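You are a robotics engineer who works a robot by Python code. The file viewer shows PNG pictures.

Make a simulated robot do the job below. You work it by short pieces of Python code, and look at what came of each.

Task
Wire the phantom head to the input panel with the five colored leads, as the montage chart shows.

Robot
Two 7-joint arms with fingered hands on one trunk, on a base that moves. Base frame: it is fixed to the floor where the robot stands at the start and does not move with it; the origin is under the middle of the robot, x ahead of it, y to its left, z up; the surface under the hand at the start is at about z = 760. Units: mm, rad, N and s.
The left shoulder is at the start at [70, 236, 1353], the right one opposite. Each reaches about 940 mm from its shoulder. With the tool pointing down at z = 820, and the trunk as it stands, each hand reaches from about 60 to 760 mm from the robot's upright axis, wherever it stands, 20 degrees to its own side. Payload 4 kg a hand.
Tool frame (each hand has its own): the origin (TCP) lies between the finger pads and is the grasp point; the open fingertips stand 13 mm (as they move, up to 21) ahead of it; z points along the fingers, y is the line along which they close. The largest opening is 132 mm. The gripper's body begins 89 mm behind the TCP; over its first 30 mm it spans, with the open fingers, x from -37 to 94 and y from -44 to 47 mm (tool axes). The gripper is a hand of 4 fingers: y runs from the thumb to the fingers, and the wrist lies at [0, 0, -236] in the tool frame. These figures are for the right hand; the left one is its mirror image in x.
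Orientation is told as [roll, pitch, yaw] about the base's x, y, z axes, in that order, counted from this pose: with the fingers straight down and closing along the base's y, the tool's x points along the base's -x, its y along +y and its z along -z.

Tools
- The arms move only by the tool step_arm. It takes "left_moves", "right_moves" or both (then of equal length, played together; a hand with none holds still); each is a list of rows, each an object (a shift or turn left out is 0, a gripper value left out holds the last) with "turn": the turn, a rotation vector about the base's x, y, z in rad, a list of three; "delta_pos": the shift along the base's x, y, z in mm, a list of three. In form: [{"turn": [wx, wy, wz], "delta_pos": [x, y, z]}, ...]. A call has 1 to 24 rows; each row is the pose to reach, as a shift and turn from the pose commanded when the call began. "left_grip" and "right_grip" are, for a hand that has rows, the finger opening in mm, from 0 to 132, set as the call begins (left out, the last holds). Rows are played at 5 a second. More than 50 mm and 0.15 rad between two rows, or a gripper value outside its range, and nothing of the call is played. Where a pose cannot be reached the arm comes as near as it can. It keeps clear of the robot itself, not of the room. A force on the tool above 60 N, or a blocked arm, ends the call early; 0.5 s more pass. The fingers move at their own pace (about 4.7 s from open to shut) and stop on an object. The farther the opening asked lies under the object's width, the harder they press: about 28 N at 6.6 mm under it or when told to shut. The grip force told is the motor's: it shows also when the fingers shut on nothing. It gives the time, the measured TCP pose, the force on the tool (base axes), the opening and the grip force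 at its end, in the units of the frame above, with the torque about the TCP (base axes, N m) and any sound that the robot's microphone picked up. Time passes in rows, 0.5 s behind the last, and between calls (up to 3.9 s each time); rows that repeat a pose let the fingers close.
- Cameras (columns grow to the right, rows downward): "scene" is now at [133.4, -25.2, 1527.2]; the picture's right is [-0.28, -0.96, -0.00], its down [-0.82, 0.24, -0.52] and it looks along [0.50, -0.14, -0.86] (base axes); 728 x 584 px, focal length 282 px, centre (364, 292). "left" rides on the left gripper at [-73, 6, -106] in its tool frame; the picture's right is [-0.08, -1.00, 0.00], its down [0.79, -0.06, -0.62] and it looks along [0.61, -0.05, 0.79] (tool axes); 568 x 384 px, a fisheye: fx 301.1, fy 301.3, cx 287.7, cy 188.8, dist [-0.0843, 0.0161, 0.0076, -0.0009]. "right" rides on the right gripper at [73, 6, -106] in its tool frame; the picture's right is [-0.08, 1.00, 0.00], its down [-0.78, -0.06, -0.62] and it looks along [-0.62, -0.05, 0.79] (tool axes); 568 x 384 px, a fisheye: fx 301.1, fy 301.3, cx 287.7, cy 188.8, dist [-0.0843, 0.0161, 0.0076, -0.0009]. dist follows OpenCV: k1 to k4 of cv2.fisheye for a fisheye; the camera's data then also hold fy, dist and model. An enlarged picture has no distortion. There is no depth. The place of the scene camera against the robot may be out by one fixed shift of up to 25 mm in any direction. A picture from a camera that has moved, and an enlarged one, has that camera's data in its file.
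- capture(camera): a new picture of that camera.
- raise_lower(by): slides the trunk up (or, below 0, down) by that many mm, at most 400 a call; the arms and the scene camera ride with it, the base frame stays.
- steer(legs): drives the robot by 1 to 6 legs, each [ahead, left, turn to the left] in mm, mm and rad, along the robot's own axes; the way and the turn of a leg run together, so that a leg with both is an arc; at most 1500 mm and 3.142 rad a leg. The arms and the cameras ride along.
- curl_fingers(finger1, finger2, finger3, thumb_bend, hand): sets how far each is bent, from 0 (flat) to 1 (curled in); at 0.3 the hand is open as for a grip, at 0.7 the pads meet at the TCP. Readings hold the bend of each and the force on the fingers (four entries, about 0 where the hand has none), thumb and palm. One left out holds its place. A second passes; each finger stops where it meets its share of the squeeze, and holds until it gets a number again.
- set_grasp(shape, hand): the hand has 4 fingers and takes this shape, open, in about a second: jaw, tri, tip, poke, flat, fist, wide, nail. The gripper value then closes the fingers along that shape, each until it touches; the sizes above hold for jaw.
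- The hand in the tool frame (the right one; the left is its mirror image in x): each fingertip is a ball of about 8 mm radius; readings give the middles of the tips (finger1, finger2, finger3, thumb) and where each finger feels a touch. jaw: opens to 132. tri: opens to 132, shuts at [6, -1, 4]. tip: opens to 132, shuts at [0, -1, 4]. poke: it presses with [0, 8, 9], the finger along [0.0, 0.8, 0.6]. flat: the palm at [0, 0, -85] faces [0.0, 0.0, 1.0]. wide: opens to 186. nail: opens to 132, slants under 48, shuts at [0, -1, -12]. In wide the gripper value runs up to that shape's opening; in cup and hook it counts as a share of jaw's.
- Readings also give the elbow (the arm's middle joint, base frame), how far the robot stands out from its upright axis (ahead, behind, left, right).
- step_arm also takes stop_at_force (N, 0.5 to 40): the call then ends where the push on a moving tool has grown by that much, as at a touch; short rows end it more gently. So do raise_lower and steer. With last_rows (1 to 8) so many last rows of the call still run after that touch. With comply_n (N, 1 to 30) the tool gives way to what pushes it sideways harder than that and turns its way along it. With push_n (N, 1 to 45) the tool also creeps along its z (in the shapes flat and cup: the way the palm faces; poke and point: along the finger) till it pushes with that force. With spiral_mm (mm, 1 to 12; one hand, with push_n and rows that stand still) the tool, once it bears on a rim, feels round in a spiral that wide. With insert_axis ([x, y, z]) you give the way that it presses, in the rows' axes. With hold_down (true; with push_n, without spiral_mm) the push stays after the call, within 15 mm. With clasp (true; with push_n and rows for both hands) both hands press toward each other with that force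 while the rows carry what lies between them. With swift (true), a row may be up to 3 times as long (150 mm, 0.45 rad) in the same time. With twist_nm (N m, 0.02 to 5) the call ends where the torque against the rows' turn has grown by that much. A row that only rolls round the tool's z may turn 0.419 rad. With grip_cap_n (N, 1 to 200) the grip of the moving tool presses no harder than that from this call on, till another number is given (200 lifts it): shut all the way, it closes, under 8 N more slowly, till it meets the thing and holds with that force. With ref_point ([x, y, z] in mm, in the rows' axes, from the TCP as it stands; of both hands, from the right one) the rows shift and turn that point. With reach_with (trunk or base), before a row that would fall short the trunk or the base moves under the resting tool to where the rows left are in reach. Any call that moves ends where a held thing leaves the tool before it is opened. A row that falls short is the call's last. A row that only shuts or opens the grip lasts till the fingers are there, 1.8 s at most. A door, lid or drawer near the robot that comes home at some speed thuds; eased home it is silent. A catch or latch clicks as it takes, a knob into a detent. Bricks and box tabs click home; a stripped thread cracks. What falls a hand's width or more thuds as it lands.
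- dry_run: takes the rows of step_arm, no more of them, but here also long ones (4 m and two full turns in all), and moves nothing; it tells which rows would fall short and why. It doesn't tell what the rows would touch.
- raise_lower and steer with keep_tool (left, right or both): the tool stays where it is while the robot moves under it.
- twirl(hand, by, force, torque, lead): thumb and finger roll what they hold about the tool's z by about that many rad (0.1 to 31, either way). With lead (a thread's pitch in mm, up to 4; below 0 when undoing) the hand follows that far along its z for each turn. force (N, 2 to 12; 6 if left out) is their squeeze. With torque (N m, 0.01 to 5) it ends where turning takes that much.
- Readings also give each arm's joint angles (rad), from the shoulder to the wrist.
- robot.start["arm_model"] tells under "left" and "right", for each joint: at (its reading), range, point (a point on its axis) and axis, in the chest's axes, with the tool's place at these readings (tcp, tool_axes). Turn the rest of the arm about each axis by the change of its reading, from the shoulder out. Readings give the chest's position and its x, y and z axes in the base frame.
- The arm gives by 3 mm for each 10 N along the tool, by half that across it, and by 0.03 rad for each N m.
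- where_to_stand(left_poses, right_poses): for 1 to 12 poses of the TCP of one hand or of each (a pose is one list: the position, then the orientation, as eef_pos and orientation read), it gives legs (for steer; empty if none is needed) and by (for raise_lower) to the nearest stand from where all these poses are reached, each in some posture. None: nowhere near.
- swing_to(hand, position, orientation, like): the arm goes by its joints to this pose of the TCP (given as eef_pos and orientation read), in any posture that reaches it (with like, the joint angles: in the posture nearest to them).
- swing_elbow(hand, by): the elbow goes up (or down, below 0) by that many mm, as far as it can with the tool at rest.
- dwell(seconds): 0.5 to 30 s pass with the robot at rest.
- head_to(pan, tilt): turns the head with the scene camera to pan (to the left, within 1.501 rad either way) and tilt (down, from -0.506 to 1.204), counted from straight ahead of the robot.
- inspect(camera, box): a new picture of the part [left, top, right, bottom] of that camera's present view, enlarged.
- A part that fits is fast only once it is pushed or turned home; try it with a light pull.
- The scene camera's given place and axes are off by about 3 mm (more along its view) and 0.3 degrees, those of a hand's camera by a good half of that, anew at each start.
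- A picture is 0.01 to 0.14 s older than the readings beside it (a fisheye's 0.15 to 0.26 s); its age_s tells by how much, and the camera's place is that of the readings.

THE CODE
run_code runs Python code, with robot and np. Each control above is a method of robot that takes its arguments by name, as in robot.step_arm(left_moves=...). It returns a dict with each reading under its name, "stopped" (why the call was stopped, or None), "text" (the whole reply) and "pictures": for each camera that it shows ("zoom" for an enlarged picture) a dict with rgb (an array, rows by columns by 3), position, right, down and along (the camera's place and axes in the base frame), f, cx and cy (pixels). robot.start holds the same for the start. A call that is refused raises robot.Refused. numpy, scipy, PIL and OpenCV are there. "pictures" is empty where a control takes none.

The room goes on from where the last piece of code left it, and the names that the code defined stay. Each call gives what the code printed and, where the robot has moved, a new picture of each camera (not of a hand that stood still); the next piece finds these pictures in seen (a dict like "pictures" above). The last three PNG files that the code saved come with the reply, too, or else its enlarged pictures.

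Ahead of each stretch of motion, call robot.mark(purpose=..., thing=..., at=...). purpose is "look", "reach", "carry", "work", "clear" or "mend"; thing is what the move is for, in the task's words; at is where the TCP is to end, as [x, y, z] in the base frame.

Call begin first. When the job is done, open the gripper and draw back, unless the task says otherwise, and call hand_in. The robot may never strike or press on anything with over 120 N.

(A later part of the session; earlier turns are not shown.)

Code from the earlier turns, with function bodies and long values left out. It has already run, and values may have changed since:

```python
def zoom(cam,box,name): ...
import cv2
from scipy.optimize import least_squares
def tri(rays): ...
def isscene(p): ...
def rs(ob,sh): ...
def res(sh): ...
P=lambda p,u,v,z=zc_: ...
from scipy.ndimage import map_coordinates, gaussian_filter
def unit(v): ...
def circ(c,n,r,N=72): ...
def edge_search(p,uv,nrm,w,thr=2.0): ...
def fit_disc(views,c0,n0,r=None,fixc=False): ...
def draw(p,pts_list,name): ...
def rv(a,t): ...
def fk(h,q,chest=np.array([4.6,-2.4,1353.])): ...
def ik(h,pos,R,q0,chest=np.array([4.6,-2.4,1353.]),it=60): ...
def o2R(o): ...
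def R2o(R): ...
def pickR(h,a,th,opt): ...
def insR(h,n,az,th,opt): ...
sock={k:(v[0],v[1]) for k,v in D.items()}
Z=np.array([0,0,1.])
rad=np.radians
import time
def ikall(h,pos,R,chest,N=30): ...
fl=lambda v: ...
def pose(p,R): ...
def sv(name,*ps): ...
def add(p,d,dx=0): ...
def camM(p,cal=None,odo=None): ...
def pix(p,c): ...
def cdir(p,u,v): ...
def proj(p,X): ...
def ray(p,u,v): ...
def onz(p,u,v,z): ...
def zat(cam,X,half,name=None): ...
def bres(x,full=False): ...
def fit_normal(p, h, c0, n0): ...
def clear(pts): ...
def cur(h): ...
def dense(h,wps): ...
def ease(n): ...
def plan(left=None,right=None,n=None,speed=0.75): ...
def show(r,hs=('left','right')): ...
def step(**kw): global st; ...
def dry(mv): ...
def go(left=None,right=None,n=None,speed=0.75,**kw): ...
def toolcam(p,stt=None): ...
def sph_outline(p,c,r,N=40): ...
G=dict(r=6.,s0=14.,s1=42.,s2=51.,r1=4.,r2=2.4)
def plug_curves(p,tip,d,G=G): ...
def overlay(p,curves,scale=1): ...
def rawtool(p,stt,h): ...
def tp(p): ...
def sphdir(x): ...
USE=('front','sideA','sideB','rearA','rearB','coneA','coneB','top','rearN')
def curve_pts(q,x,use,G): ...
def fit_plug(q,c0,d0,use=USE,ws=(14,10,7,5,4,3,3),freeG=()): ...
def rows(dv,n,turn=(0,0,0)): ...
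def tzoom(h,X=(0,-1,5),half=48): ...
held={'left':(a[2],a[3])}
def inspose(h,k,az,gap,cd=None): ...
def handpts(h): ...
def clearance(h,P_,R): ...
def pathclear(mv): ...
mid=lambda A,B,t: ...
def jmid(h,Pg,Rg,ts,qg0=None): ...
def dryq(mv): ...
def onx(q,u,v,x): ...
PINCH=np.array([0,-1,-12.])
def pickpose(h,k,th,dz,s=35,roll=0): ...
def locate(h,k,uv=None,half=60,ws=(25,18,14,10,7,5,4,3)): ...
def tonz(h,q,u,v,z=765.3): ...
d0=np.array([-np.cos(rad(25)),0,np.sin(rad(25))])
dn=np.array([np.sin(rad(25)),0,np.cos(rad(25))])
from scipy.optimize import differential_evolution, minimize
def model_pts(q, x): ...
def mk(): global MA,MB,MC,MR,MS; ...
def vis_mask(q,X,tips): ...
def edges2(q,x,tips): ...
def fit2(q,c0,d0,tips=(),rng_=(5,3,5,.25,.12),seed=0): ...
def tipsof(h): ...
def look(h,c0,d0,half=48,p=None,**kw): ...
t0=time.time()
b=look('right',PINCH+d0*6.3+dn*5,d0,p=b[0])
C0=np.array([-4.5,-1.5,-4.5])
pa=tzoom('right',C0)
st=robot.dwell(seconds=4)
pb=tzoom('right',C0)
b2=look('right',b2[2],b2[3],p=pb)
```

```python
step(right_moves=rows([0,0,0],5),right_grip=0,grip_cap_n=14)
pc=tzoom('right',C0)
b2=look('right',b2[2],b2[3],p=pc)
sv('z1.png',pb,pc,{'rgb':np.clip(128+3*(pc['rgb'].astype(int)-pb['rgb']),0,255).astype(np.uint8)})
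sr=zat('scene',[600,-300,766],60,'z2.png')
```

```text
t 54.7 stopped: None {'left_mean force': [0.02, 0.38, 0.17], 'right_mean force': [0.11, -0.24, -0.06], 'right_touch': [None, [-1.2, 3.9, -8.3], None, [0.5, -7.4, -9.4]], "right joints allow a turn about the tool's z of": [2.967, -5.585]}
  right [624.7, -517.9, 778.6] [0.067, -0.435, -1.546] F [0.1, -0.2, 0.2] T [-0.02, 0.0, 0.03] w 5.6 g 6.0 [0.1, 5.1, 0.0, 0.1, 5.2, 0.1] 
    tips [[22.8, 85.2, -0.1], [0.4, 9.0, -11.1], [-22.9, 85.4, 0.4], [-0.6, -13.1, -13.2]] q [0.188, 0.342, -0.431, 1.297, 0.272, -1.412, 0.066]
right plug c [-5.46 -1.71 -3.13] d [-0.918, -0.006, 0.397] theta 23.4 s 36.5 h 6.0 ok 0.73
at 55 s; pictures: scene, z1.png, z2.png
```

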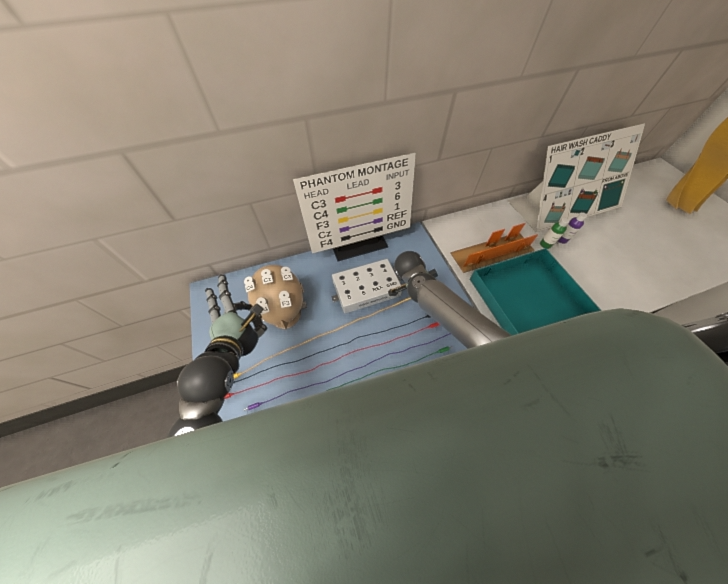

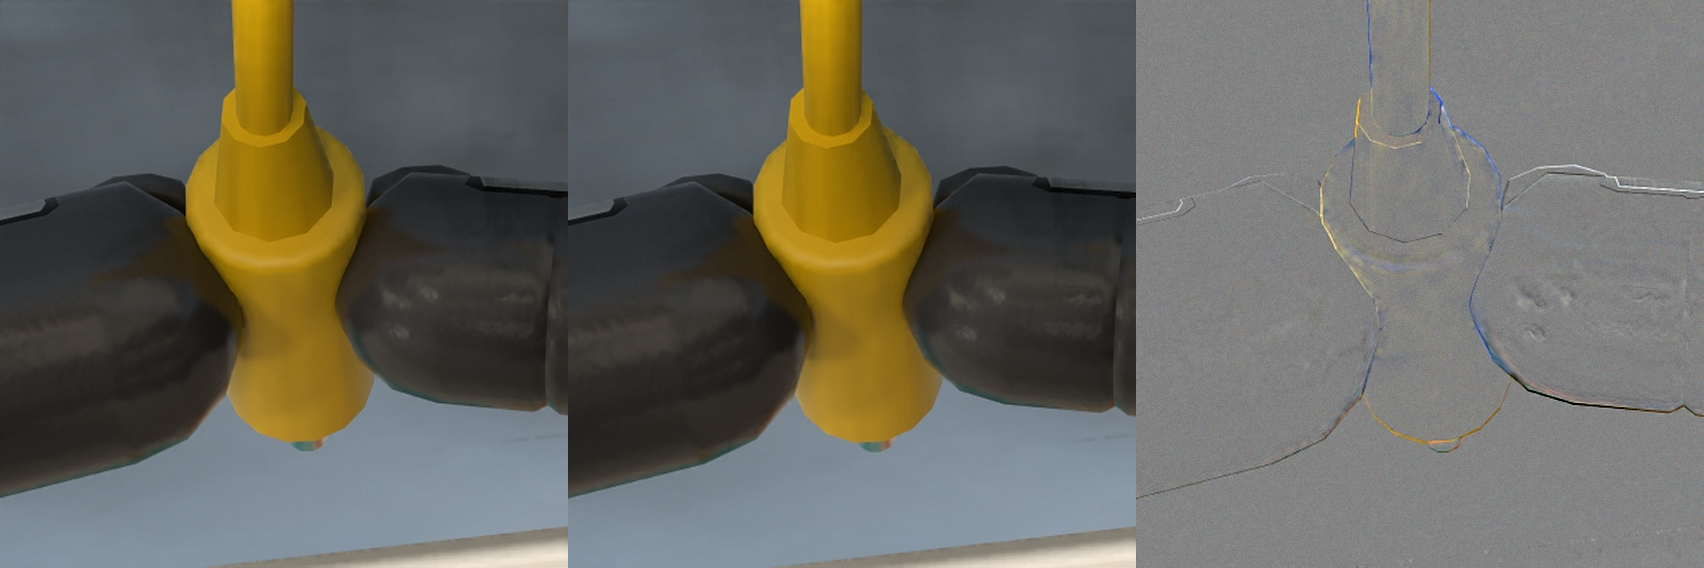

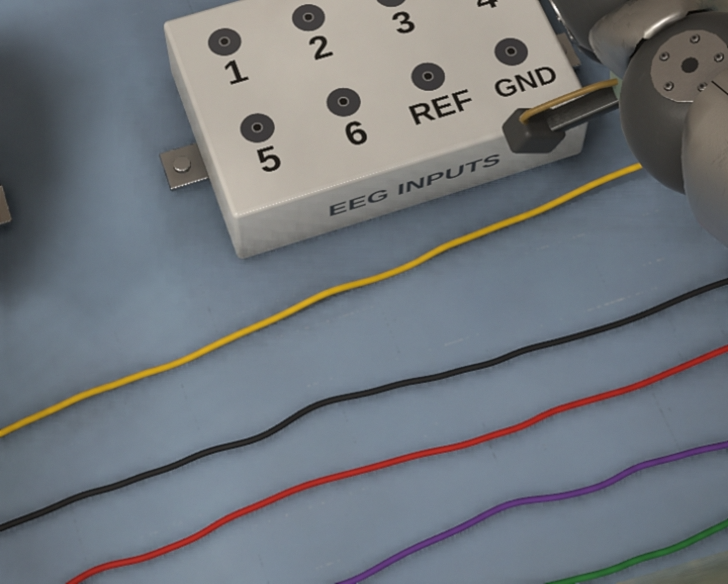

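```python
def handpts(h):
    sx=1 if h=='right' else -1;L=[]
    for x_ in (-23,23):
        for y_,z_,r_ in ((35,-85,10),(45,-68,10),(55,-50,11),(64,-34,9),(73,-18,10),(85,0,8.5),(92,-4,8.5)): L.append([x_,y_,z_,r_])
    for y_,z_,r_ in ((10,-11,9),(30,-19,11),(42,-33,9),(52,-47,12),(44,-66,10),(-13,-13,10.5),(-31,-21,12),(-41,-36,11),(-50,-50,14),(-42,-70,12)): L.append([0,y_,z_,r_])
    for x_ in (-22,0,22):
        for y_ in (-27,0,27): L+= [[x_,y_,-103,18],[x_,y_,-125,18]]
    L+=[[sx*79,6,-114,15],[sx*55,6,-118,8],[0,0,-165,36],[0,0,-236,45],[-sx*42,0,-140,16]]
    return np.array(L,float)
held['right']=(np.array([-5.1,-1.65,-3.7]),unit([-.915,-.006,.403]))
Pr,Rr=cur('right');Pg,Rg=inspose('right','1',55,7);J=jmid('right',Pg,Rg,(.1,.35,.7));print(clearance('right',*inspose('right','1',55,-14.5)))
print([j[1][:,2] for j in J])
mv=plan(right=[([628,-508,815],J[0][1]),([650,-450,850],J[1][1])],n=14);pathclear(mv)
if dryq(mv):
    step(**mv)
    pd=tzoom('right',C0);b2=look('right',*held['right'],p=pd)
    sv('z1.png',pc,pd)
```

```text
right goal q [ 0.44  0.38 -0.53  0.84 -0.73  0.28  1.69] 0.0 0.74 [ 342.54 -497.01 1130.83]
{'head': np.float64(118.23934785990744), 'panel': np.float64(3.187898583923742), 'table': np.float64(38.42936059511794), 'chart': np.float64(12.91841856901442), 'posts': np.float64(158.57215502862607)}
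[array([ 0.23, -0.39, -0.89]), array([ 0.51, -0.16, -0.85]), array([ 0.64,  0.36, -0.69])]
right 14 {'head': (229, 13), 'panel': (22, 0), 'table': (10, 0), 'chart': (112, 13), 'posts': (235, 13)}
DRY every row is in reach
t 57.9 stopped: None {'right_touch': [None, [-1.3, 4.0, -7.6], None, [0.3, -6.4, -8.7]], "right joints allow a turn about the tool's z of": [1.047, -5.585]}
  right [649.7, -451.0, 852.1] [0.548, -0.12, -1.685] F [0.4, 0.5, -0.6] T [-0.01, 0.04, 0.01] w 5.6 g 6.1 [0.1, 5.1, 0.0, 0.1, 5.1, 0.0] 
    tips [[23.2, 80.6, 3.3], [0.4, 9.0, -11.1], [-22.9, 85.4, 0.4], [-0.6, -13.1, -13.2]] q [-0.106, 0.218, -0.145, 1.733, 0.157, -1.093, 0.141]
right plug c [-5.51 -1.7  -3.09] d [-0.917, -0.008, 0.399] theta 23.5 s 36.6 h 6.0 ok 0.79
at 58 s; pictures: scene, right, z1.png
```

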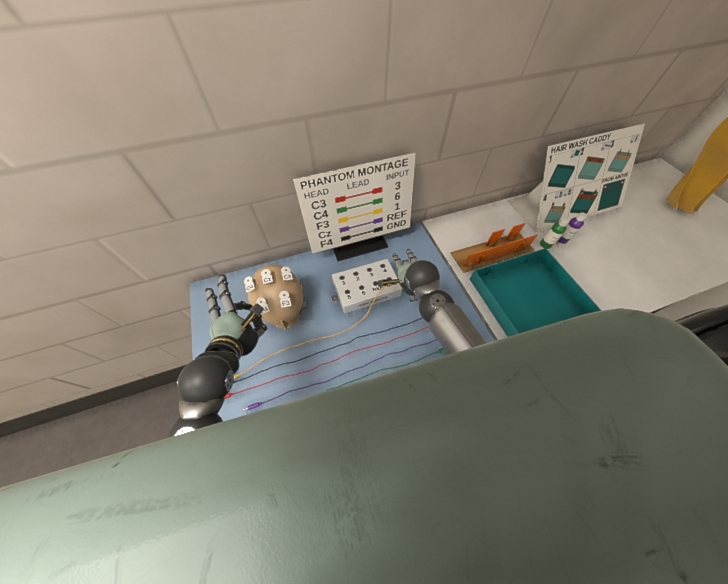

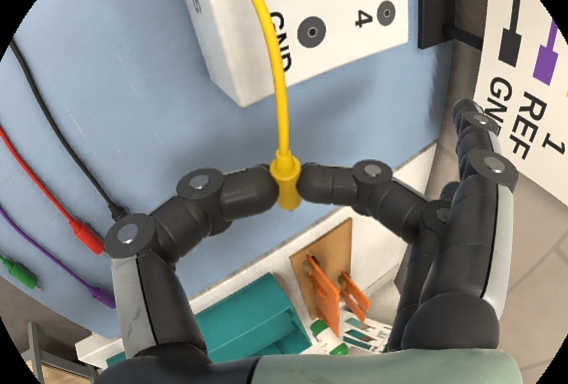

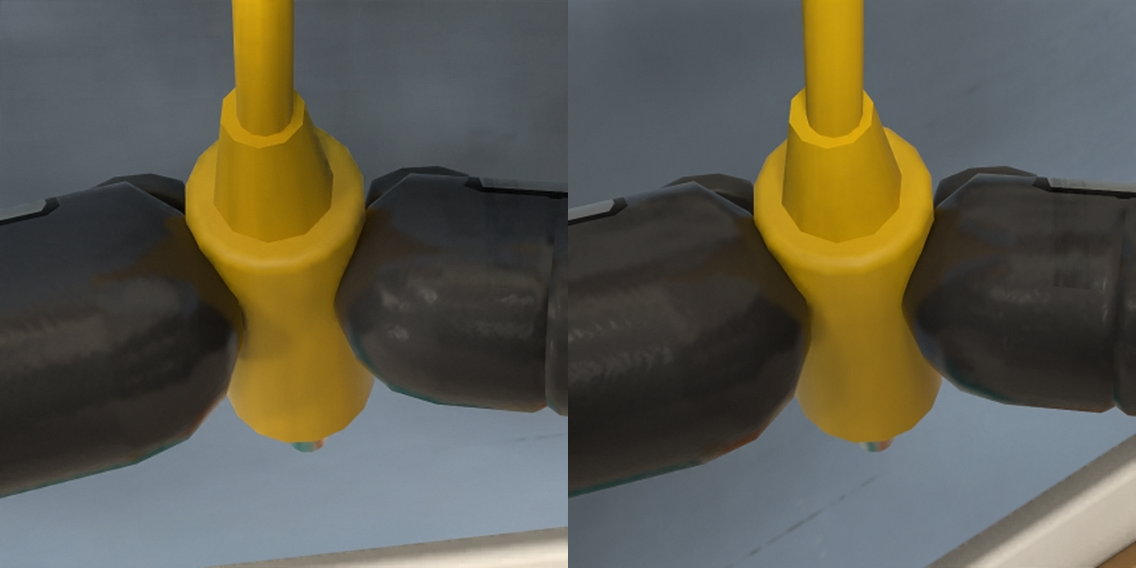

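```python
held['right']=(b2[2],b2[3])
Pg,Rg=inspose('right','1',52,6);J=jmid('right',Pg,Rg,(.5,))
mv=plan(right=[([700,-355,872],J[0][1]),inspose('right','1',52,20),(Pg,Rg)],n=22);pathclear(mv)
def fit_ring(q,c0,n0,rads,tips=(),cd=None,rng_=(5,5,5),fixn=True):
    # socket rings in the tool frame, hidden parts masked
    q['_oM']=camM(q);o,M=q['_oM'];a=unit(np.cross(n0,[0,1,0]));b=np.cross(n0,a);t=np.linspace(0,2*np.pi,90,endpoint=False)
    occ=list(tips)
    if cd is not None: occ+=[(cd[0]+cd[1]*s_,5.8) for s_ in np.arange(-14,14.1,2)]+[(cd[0]+cd[1]*s_,1.5) for s_ in np.arange(15,28,1)]
    er=np.outer(np.cos(t),a)+np.outer(np.sin(t),b);et=-np.outer(np.sin(t),a)+np.outer(np.cos(t),b)
    E=np.vstack([er*r for r in rads]);T=np.vstack([et for r in rads])
    def ed(c):
        X=c+E;uv=pix(q,(X-o)@M);t=pix(q,(X+T*.05-o)@M)-uv;n=np.stack([t[:,1],-t[:,0]],1);n/=np.linalg.norm(n,axis=1)[:,None]
        return uv,n,vis_mask(q,X,occ)
    im=np.sqrt(q['rgb'].astype(float)+4)*16
    gx=gaussian_filter(im,(2,2,0),order=(0,1,0));gy=gaussian_filter(im,(2,2,0),order=(1,0,0))
    Jxx,Jxy,Jyy=(gx*gx).sum(2),(gx*gy).sum(2),(gy*gy).sum(2);m=Jxx+Jyy;k=(np.sqrt(m)/(np.sqrt(m)+2.0))/(m+1e-6)
    A_,B_=gaussian_filter((Jxx-Jyy)*k,1.5),gaussian_filter(2*Jxy*k,1.5)
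    def score(c):
        uv,n,v=ed(c);co=[uv[:,1],uv[:,0]]
        s_=map_coordinates(A_,co,order=1)*(n[:,0]**2-n[:,1]**2)+map_coordinates(B_,co,order=1)*2*n[:,0]*n[:,1]
        return -np.where(v,s_,.4).mean()
    r_=np.array(rng_);c=differential_evolution(score,list(zip(c0-r_,c0+r_)),seed=0,popsize=15,maxiter=40,tol=1e-3,polish=False).x
    for w in (4,3):
        uv,n,v=ed(c);e,ok=edge_search(q,uv,n,w,.7);ok&=v
        r2=least_squares(lambda c:((ed(c)[0]-e)*n).sum(1)[ok],c,loss='cauchy',f_scale=1.);c=r2.x
    uv,n,v=ed(c);im=q['rgb'].copy()
    for (u_,v_) in uv[v]:cv2.circle(im,(int(round(u_)),int(round(v_))),1,(255,0,255),-1)
    u_,v_=proj(q,c)[0];cv2.circle(im,(int(round(u_)),int(round(v_))),2,(255,0,0),-1)
    return c,(np.abs(r2.fun)<1.5).sum(),v.sum(),{'rgb':im}
if dryq(mv):
    step(**mv)
    pd=tzoom('right',C0);b2=look('right',*held['right'],p=pd);pw=tzoom('right',C0,150)
    sv('z1.png',pd,pw);sr=zat('scene',sock['1'][0]+[0,0,15],20,'z2.png')
```

```text
right goal q [ 0.39  0.37 -0.47  0.91 -0.69  0.23  1.69] 0.0 0.77 [ 326.63 -494.55 1121.11]
right 22 {'head': (114, 20), 'panel': (21, 21), 'table': (59, 21), 'chart': (15, 20), 'posts': (141, 19)}
DRY every row is in reach
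t 62.7 stopped: None {'right_touch': [None, [-1.3, 4.0, -7.9], None, [-0.2, -7.9, -9.4]], "right joints allow a turn about the tool's z of": [2.443, -6.283]}
  right [752.2, -263.1, 847.0] [0.017, 1.162, -2.226] F [1.3, -0.7, -0.4] T [-0.01, -0.02, 0.02] w 5.6 g 6.6 [0.1, 5.0, 0.1, 0.1, 5.2, 0.1] 
    tips [[23.2, 80.6, 3.3], [0.4, 9.0, -11.1], [-22.9, 85.4, 0.4], [-0.6, -13.1, -13.2]] q [0.38, 0.014, 0.468, 0.745, -1.091, -0.386, 1.018]
right plug c [-5.04 -1.67 -3.8 ] d [-0.911, -0.01, 0.413] theta 24.4 s 36.0 h 5.4 ok 0.69
at 63 s; pictures: scene, right, z1.png, z2.png
```

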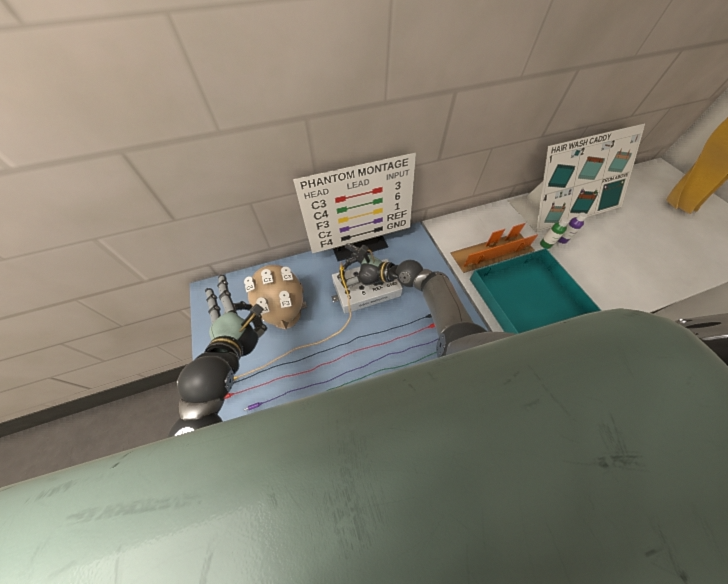

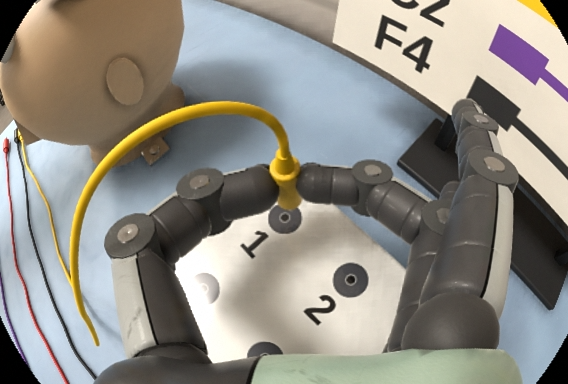

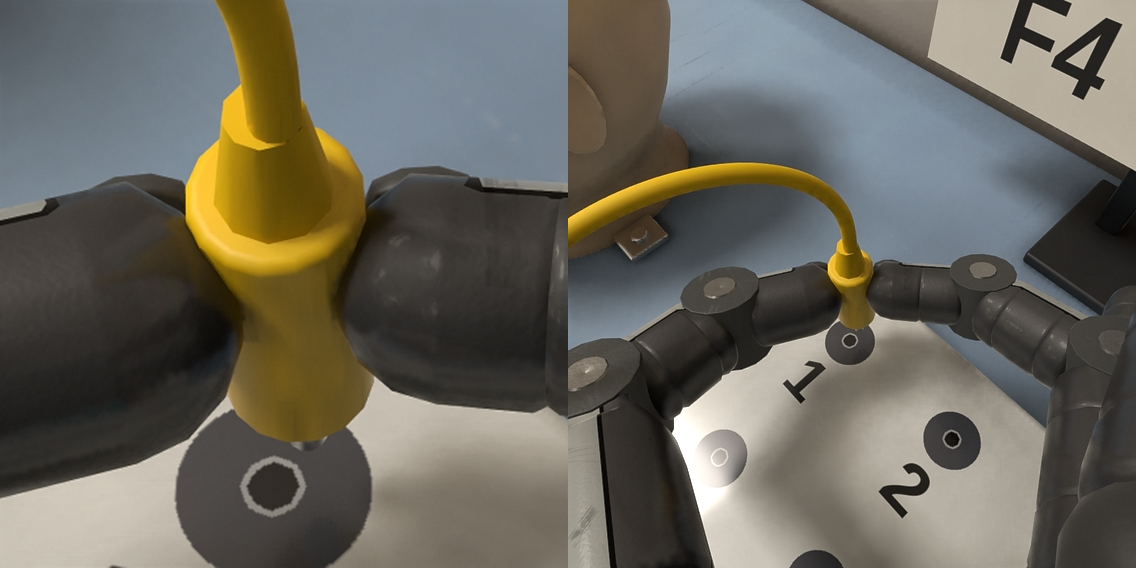

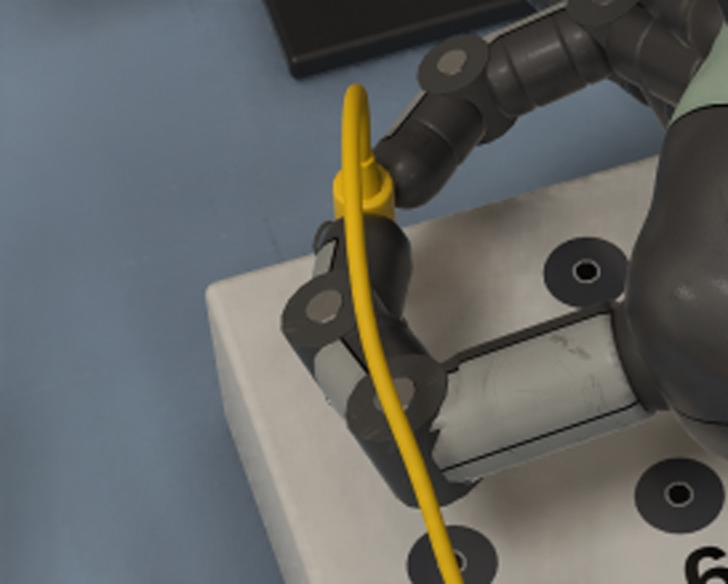

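```python
Pr,Rr=cur('right');q=tp(pw)
obs3={'1':(850-568,341),'2':(952-568,439),'5':(719.5-568,457)}
f=lambda t:np.concatenate([proj(q,Rr.T@(sock[k][0]-Pr)+t)[0]-uv for k,uv in obs3.items()])
s_=least_squares(f,np.zeros(3));print(s_.x,s_.fun,Rr@s_.x);c_t=Rr.T@(sock['1'][0]-Pr)+s_.x;print(c_t)
pz=tzoom('right',c_t,48)
for rr in (9.,):
    c,n_,v_,im=fit_ring(tp(pz),c_t,Rr.T@Z,[rr],tipsof('right'),held['right'],rng_=(10,4,10));print(rr,c,n_,v_)
cd=((held['right'][0]+b2[2])/2,unit(held['right'][1]+b2[3]));tipt=cd[0]+cd[1]*28.5
print('tip',tipt,'offset world',Rr@(c-tipt),Rr@(c_t-tipt),'axis',Rr@cd[1])
u_,v_=proj(tp(pz),tipt)[0];cv2.circle(im['rgb'],(int(u_),int(v_)),2,(0,255,255),-1)
sv('z1.png',im,b2[1])
```

```text
[-1.8  -2.35  1.94] [-0.62 -0.09  0.27  0.05  0.28  0.03] [-1.17  2.29 -2.44]
[-38.71  -5.78  10.81]
9.0 [-38.04  -5.63  10.09] 59 58
tip [-31.32  -1.94   8.12] offset world [-3.4   1.59 -6.97] [-3.26  1.99 -7.87] axis [ 0.    0.01 -1.  ]
at 63 s; pictures: z1.png
```

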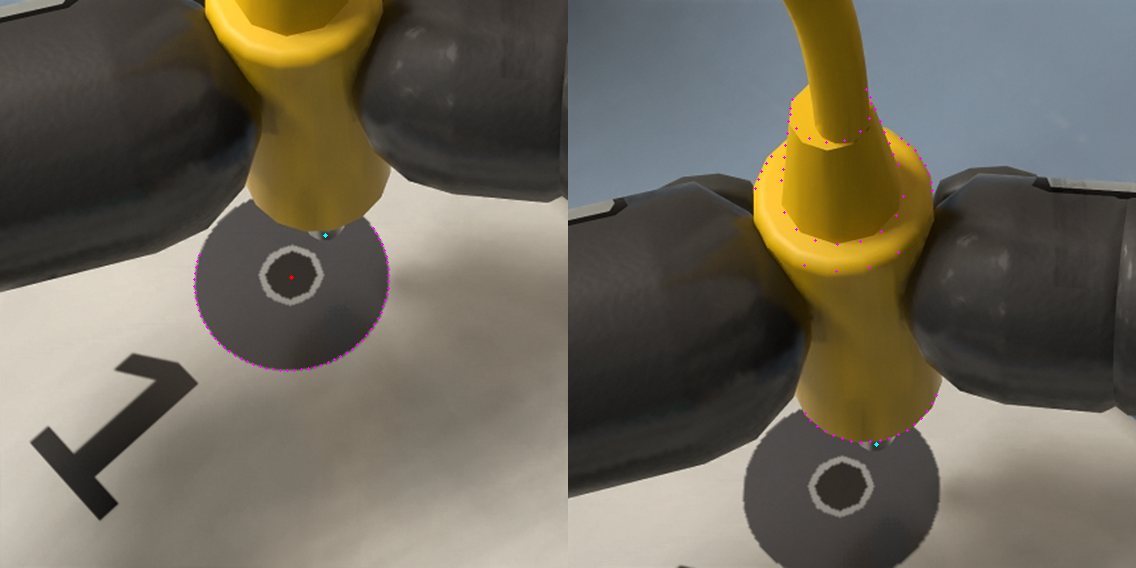

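```python
held['right']=cd
def align(h,k,name='z1.png',refit=True,rng_=(8,5,8)):
    P_,R=cur(h);p,n=sock[k];ims=[]
    if refit:
        b=look(h,*held[h]);ims.append(b[1])
        o,_=camM(tp(b[0]));c0,d0=held[h];c1,d1=b[2],b[3]
        if np.linalg.norm(np.cross(unit(c1-o),c0-o))<.4 and np.linalg.norm(c1-c0)<4 and d0@d1>.999: held[h]=((c0+c1)/2,unit(d0+d1))
        else: held[h]=(c1,d1);print('  plug pose changed')
    c_t=R.T@(p-P_);tipt=held[h][0]+held[h][1]*28.5;pz=tzoom(h,c_t,48)
    c,n_,v_,im=fit_ring(tp(pz),c_t,R.T@n,[9.03] if n[2]>.9999 else [11.95],tipsof(h),held[h],rng_=rng_)
    off=R@(c-tipt);gap=-off@n;lat=off+n*gap;ax=np.cross(R@held[h][1],-n)
    u_,v2=proj(tp(pz),tipt)[0];cv2.circle(im['rgb'],(int(u_),int(v2)),2,(0,255,255),-1)
    print(h,k,'lateral',lat,'gap %.1f'%gap,'tilt',np.round(ax,3).tolist(),'inliers',n_,v_,'socket seen at',P_+R@c-p)
    sv(name,im,*ims);return lat,gap,ax
robot.mark(purpose='carry',thing='yellow lead, plug for input 1',at=fl(inspose('right','1',52,-14.5)[0]))
step(right_moves=[{'delta_pos':[-2.2,1.2,-2.5]},{'delta_pos':[-3.35,1.8,-5.2]}])
al=align('right','1')
```

```text
t 63.4 stopped: None {'right_touch': [None, [-1.4, 4.3, -8.0], None, [-0.3, -7.0, -9.2]], "right joints allow a turn about the tool's z of": [2.618, -6.283]}
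  right [749.4, -261.7, 840.5] [0.017, 1.161, -2.224] F [-0.8, 0.0, -0.4] T [-0.01, 0.05, -0.01] w 5.6 g 5.8 [0.1, 5.1, 0.0, 0.0, 5.2, 0.1] 
    tips [[23.2, 80.6, 3.3], [0.4, 9.0, -11.1], [-22.9, 85.4, 0.4], [-0.6, -13.1, -13.2]] q [0.377, 0.014, 0.464, 0.73, -1.084, -0.375, 1.002]
right plug c [-5.03 -1.66 -3.84] d [-0.91, -0.01, 0.414] theta 24.4 s 36.0 h 5.3 ok 0.72
right 1 lateral [-0.09  0.22  0.  ] gap 0.4 tilt [-0.011, 0.006, 0.0] inliers 52 52 socket seen at [-0.82  1.88 -1.3 ]
at 63 s; pictures: scene, right, z1.png
```

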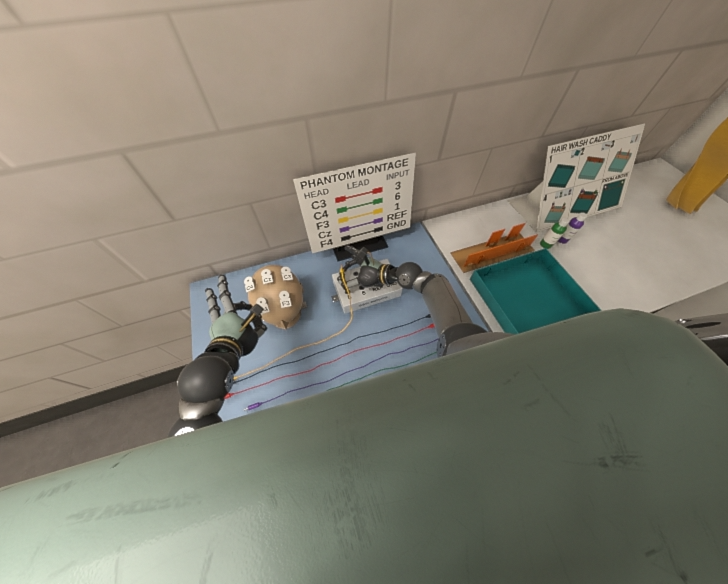

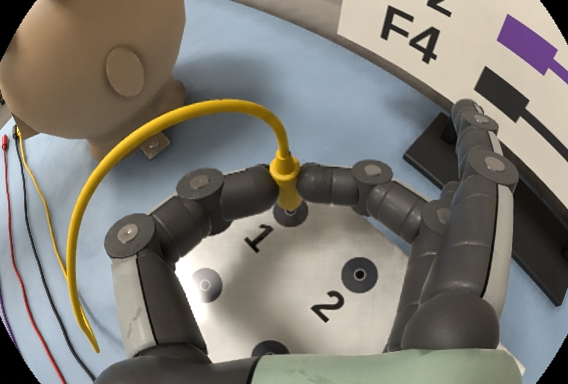

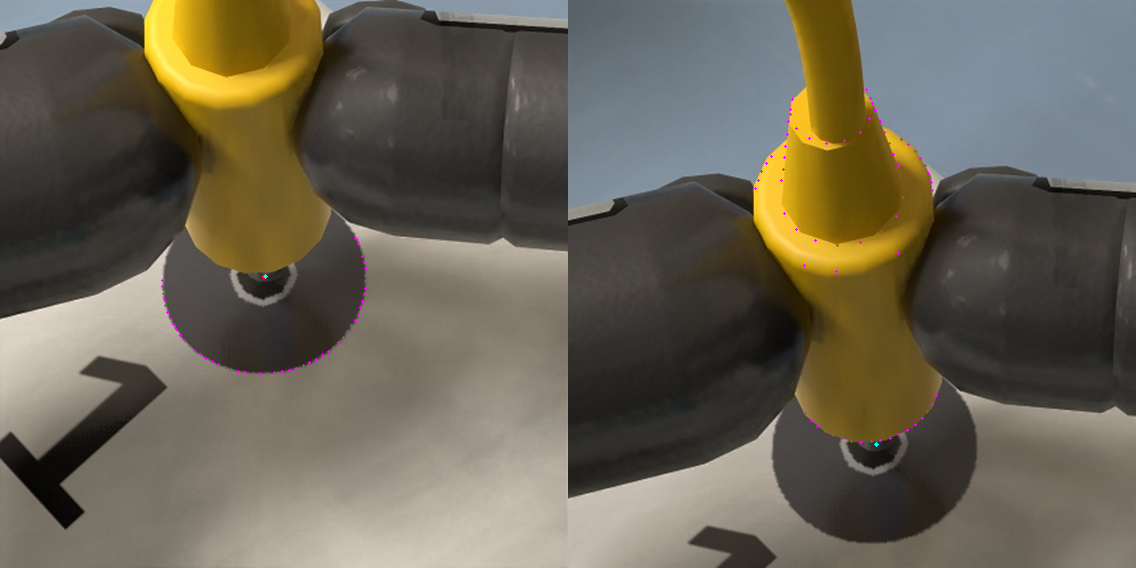

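```python
robot.mark(purpose='work',thing='yellow lead, plug into input 1',at=fl(cur('right')[0]-[0,0,15]))
step(right_moves=rows([0,0,-16],12),stop_at_force=4)
al=align('right','1')
```

```text
t 65.8 stopped: stopped in row 9 (right hand): the force on the tool changed by as much as was asked; the commanded pose now lies on the row's line, as far along as the tool got {'right_touch': [None, [-2.7, 4.2, -5.0], None, [-2.0, -7.6, -5.9]], "right joints allow a turn about the tool's z of": [2.618, -6.283], 'stopped in row 9 (right hand)': "the force on the tool changed by as much as was asked; the commanded pose now lies on the row's line, as far along as the tool got"}
  right [746.9, -259.8, 831.0] [0.019, 1.161, -2.225] F [1.4, -0.6, -0.8] T [-0.01, -0.02, -0.02] w 4.5 g 13.5 [0.0, 12.1, 0.0, 0.0, 11.4, 0.0] 
    tips [[23.7, 77.7, 4.2], [0.8, 10.1, -9.5], [-22.9, 85.4, 0.4], [-0.6, -13.1, -13.2]] q [0.391, 0.024, 0.457, 0.674, -1.07, -0.351, 0.969]
right plug c [-4.26 -1.15 -3.63] d [-0.903, 0.006, 0.43] theta 25.5 s 35.4 h 5.7 ok 0.69
  plug pose changed
right 1 lateral [-0.42 -0.62  0.  ] gap -9.6 tilt [-0.019, 0.032, 0.0] inliers 38 38 socket seen at [-2.27  3.13  0.04]
at 66 s; pictures: scene, right, z1.png
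```

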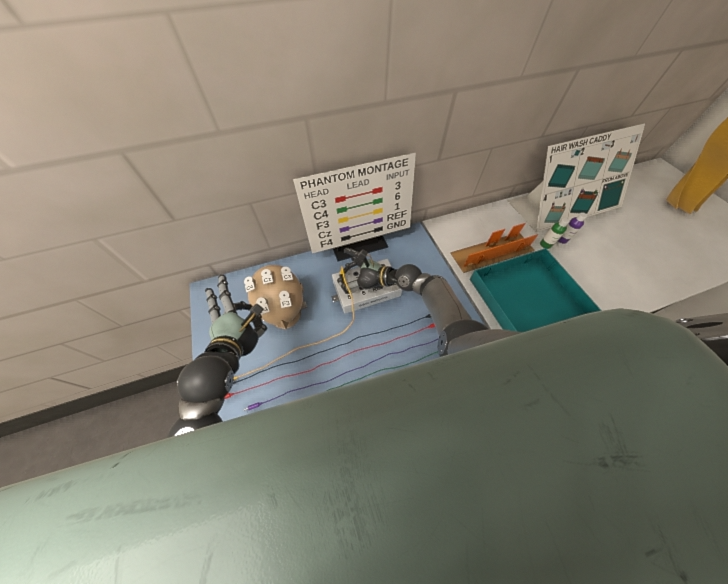

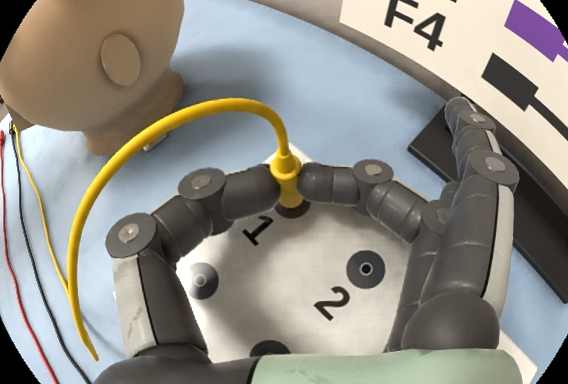

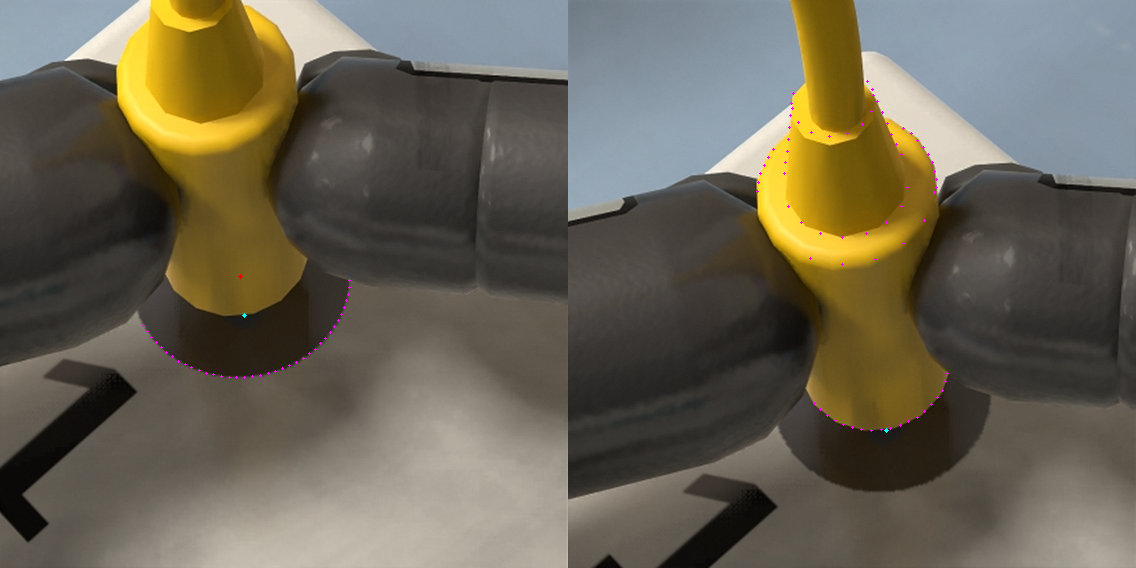

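```python
step(right_moves=[{'delta_pos':[.6,.3,-z]} for z in np.arange(1,8.1,1)],stop_at_force=12)
al=align('right','1')
sl=zat('left',sock['1'][0],30,'z2.png') if False else None
sr=zat('scene',sock['1'][0]+[0,0,15],20,'z2.png')
```

```text
t 67.9 stopped: None {'right_touch': [None, [-3.0, 3.6, -5.5], None, [-2.9, -7.6, -5.2]], "right joints allow a turn about the tool's z of": [2.793, -6.283]}
  right [748.6, -260.1, 826.9] [0.025, 1.163, -2.22] F [-0.3, -0.2, 6.9] T [0.01, 0.05, -0.02] w 4.7 g 14.0 [0.0, 12.6, 0.0, 0.0, 13.3, 0.0] 
    tips [[23.7, 77.7, 4.2], [-0.3, 10.4, -11.3], [-23.5, 86.3, 0.3], [-0.6, -13.1, -13.2]] q [0.414, 0.037, 0.45, 0.613, -1.058, -0.325, 0.937]
right plug c [-3.06 -1.2  -4.63] d [-0.92, -0.011, 0.392] theta 23.1 s 33.7 h 5.6 ok 0.66
  plug pose changed
right 1 lateral [-0.3  -0.44  0.  ] gap -11.8 tilt [0.003, -0.004, 0.0] inliers 34 34 socket seen at [-1.81  2.08 -0.41]
at 68 s; pictures: scene, right, z1.png, z2.png
```

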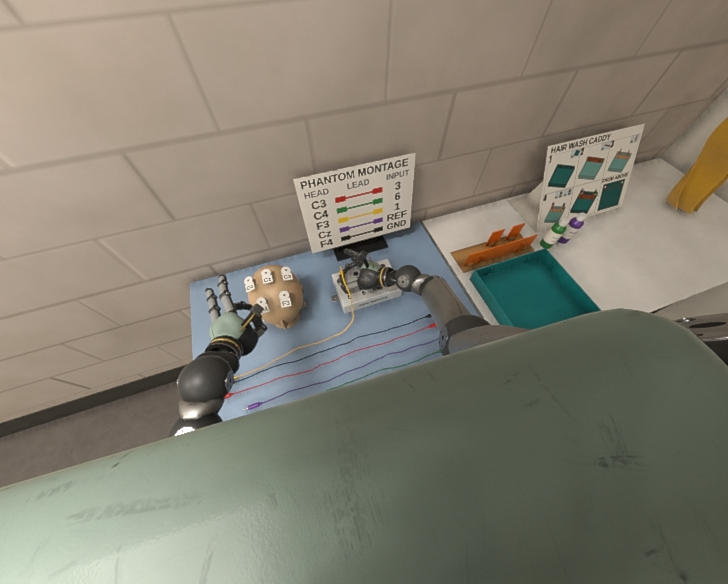

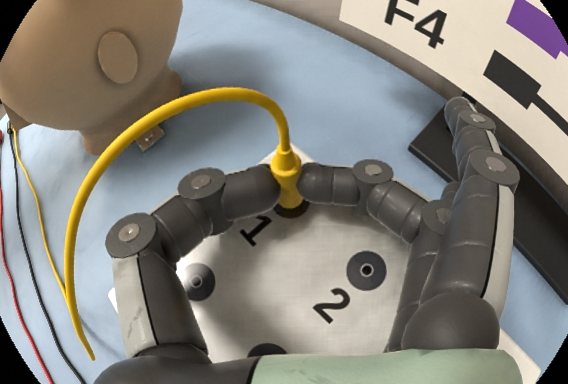

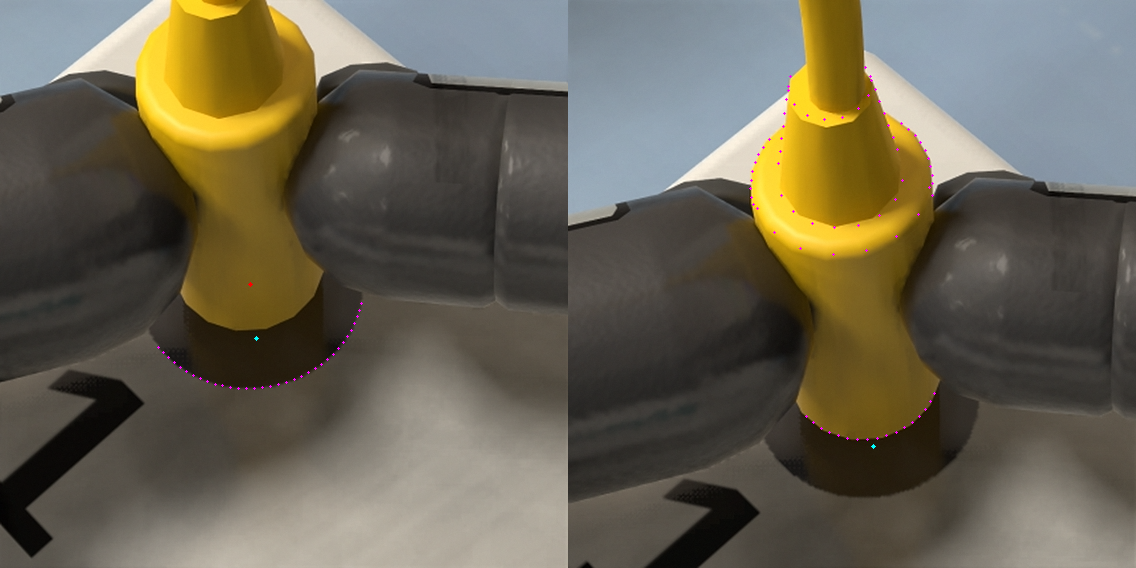

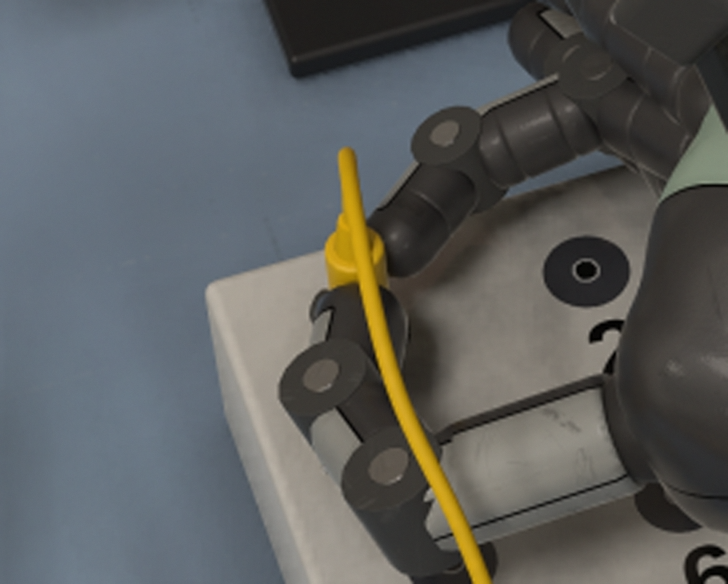

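```python
step(right_moves=[{'delta_pos':[0,0,-z]} for z in np.arange(1,7.1,1)],stop_at_force=10,right_grip=0,grip_cap_n=24)
al=align('right','1')
sr2=zat('scene',sock['1'][0]+[0,0,15],20);sv('z2.png',sr,sr2)
```

```text
t 70.0 stopped: stopped in row 7 (right hand): the force on the tool changed by as much as was asked; the commanded pose now lies on the row's line, as far along as the tool got {'right_touch': [None, [-2.7, 3.4, -4.6], [-30.3, 63.2, -30.7], [-3.5, -7.3, -4.8]], "right joints allow a turn about the tool's z of": [2.793, -6.283], 'heard': 'snap', 'stopped in row 7 (right hand)': "the force on the tool changed by as much as was asked; the commanded pose now lies on the row's line, as far along as the tool got"}
  right [749.0, -261.0, 824.3] [0.044, 1.164, -2.197] F [-2.1, 0.5, 3.4] T [-0.08, 0.02, -0.04] w 3.6 g 24.1 [0.0, 20.3, 1.8, 0.1, 21.3, 0.0] 
    tips [[23.7, 77.7, 4.2], [-0.3, 10.4, -11.3], [-23.4, 86.1, -0.2], [0.5, -13.8, -12.1]] q [0.419, 0.042, 0.445, 0.59, -1.052, -0.311, 0.92]
right plug c [-3.21 -1.38 -3.76] d [-0.929, -0.013, 0.37] theta 21.7 s 34.0 h 6.5 ok 0.7
  plug pose changed
right 1 lateral [-0.45 -0.62  0.  ] gap -16.7 tilt [0.024, -0.013, 0.0] inliers 30 30 socket seen at [-1.47  1.07  1.4 ]
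at 70 s; pictures: scene, right, z1.png, z2.png
```

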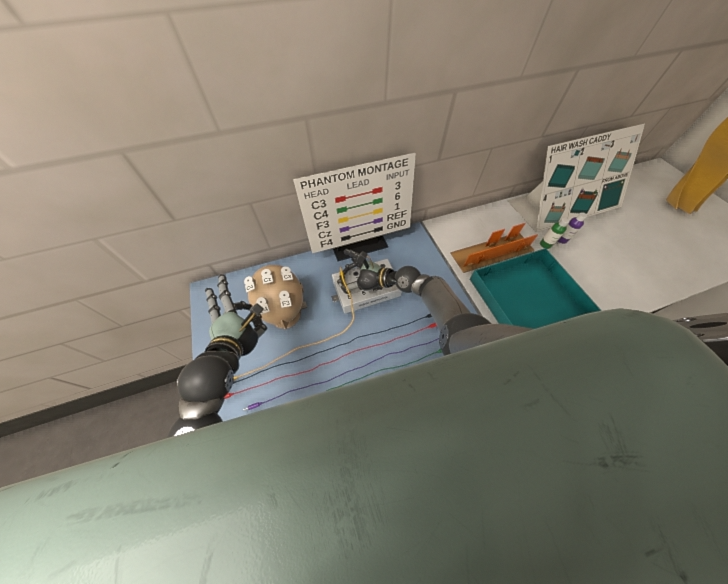

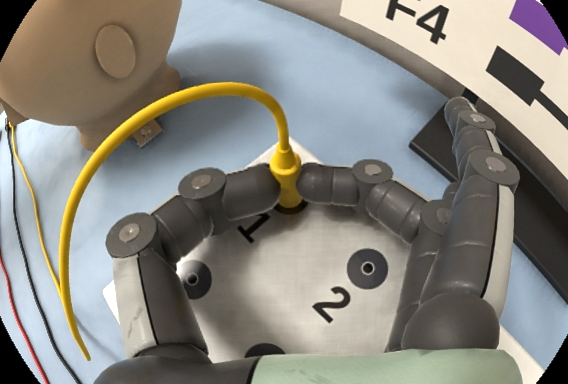

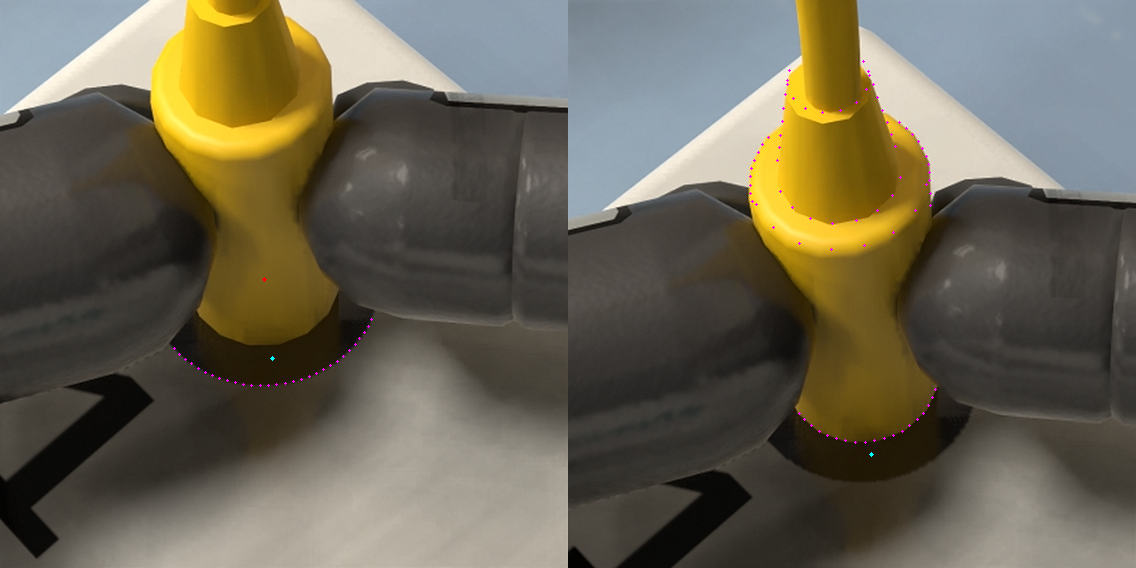

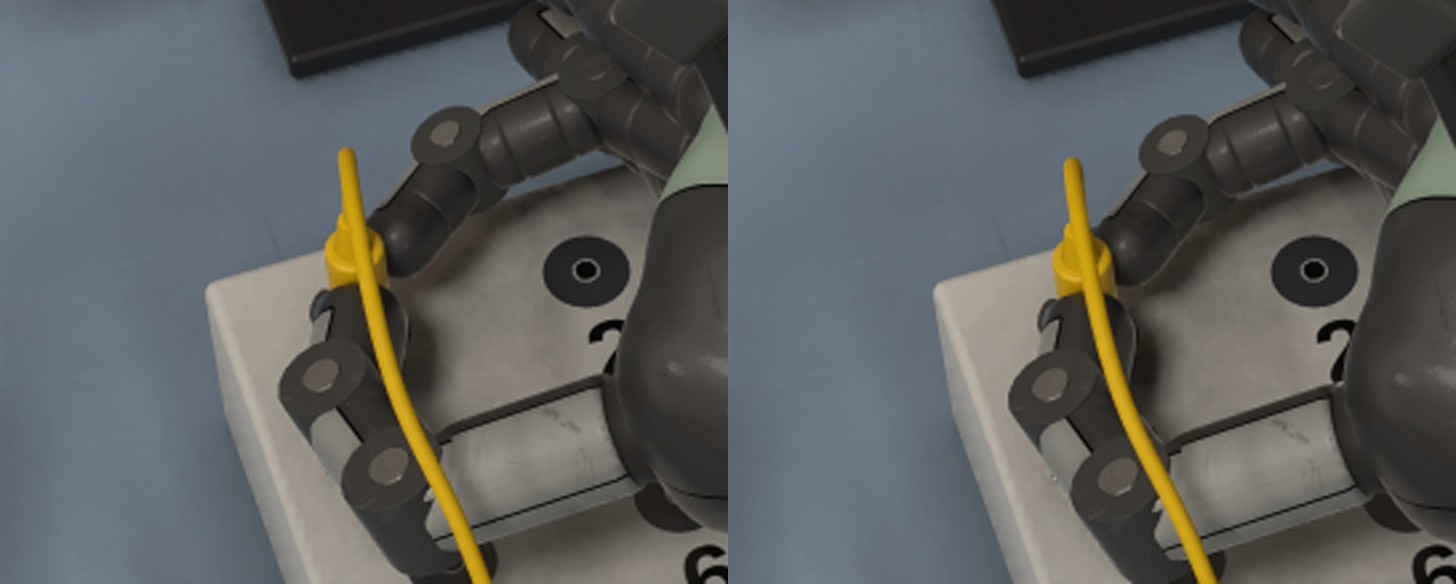

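```python
step(right_moves=[{'delta_pos':[0,0,z]} for z in (1.2,2.4,3.2)],stop_at_force=7)
pz=tzoom('right',C0);sv('z1.png',pz)
f1=zat('left',[530,120,766],45);f2=zat('scene',[530,100,766],30);sv('z2.png',f1,f2)
```

```text
t 71.1 stopped: None {'right_touch': [None, [-2.9, 4.0, -4.0], [-30.5, 62.6, -31.8], [-3.0, -7.4, -5.1]], "right joints allow a turn about the tool's z of": [2.793, -6.283]}
  right [748.9, -260.1, 824.9] [0.023, 1.159, -2.214] F [0.2, 0.6, -4.1] T [-0.01, 0.0, 0.04] w 2.9 g 23.8 [0.1, 19.5, 0.9, 0.1, 19.8, 0.1] 
    tips [[23.7, 77.7, 4.2], [0.1, 10.0, -10.0], [-23.4, 86.1, -0.2], [0.2, -12.5, -12.2]] q [0.41, 0.038, 0.447, 0.614, -1.058, -0.326, 0.939]
at 71 s; pictures: scene, z1.png, z2.png
```

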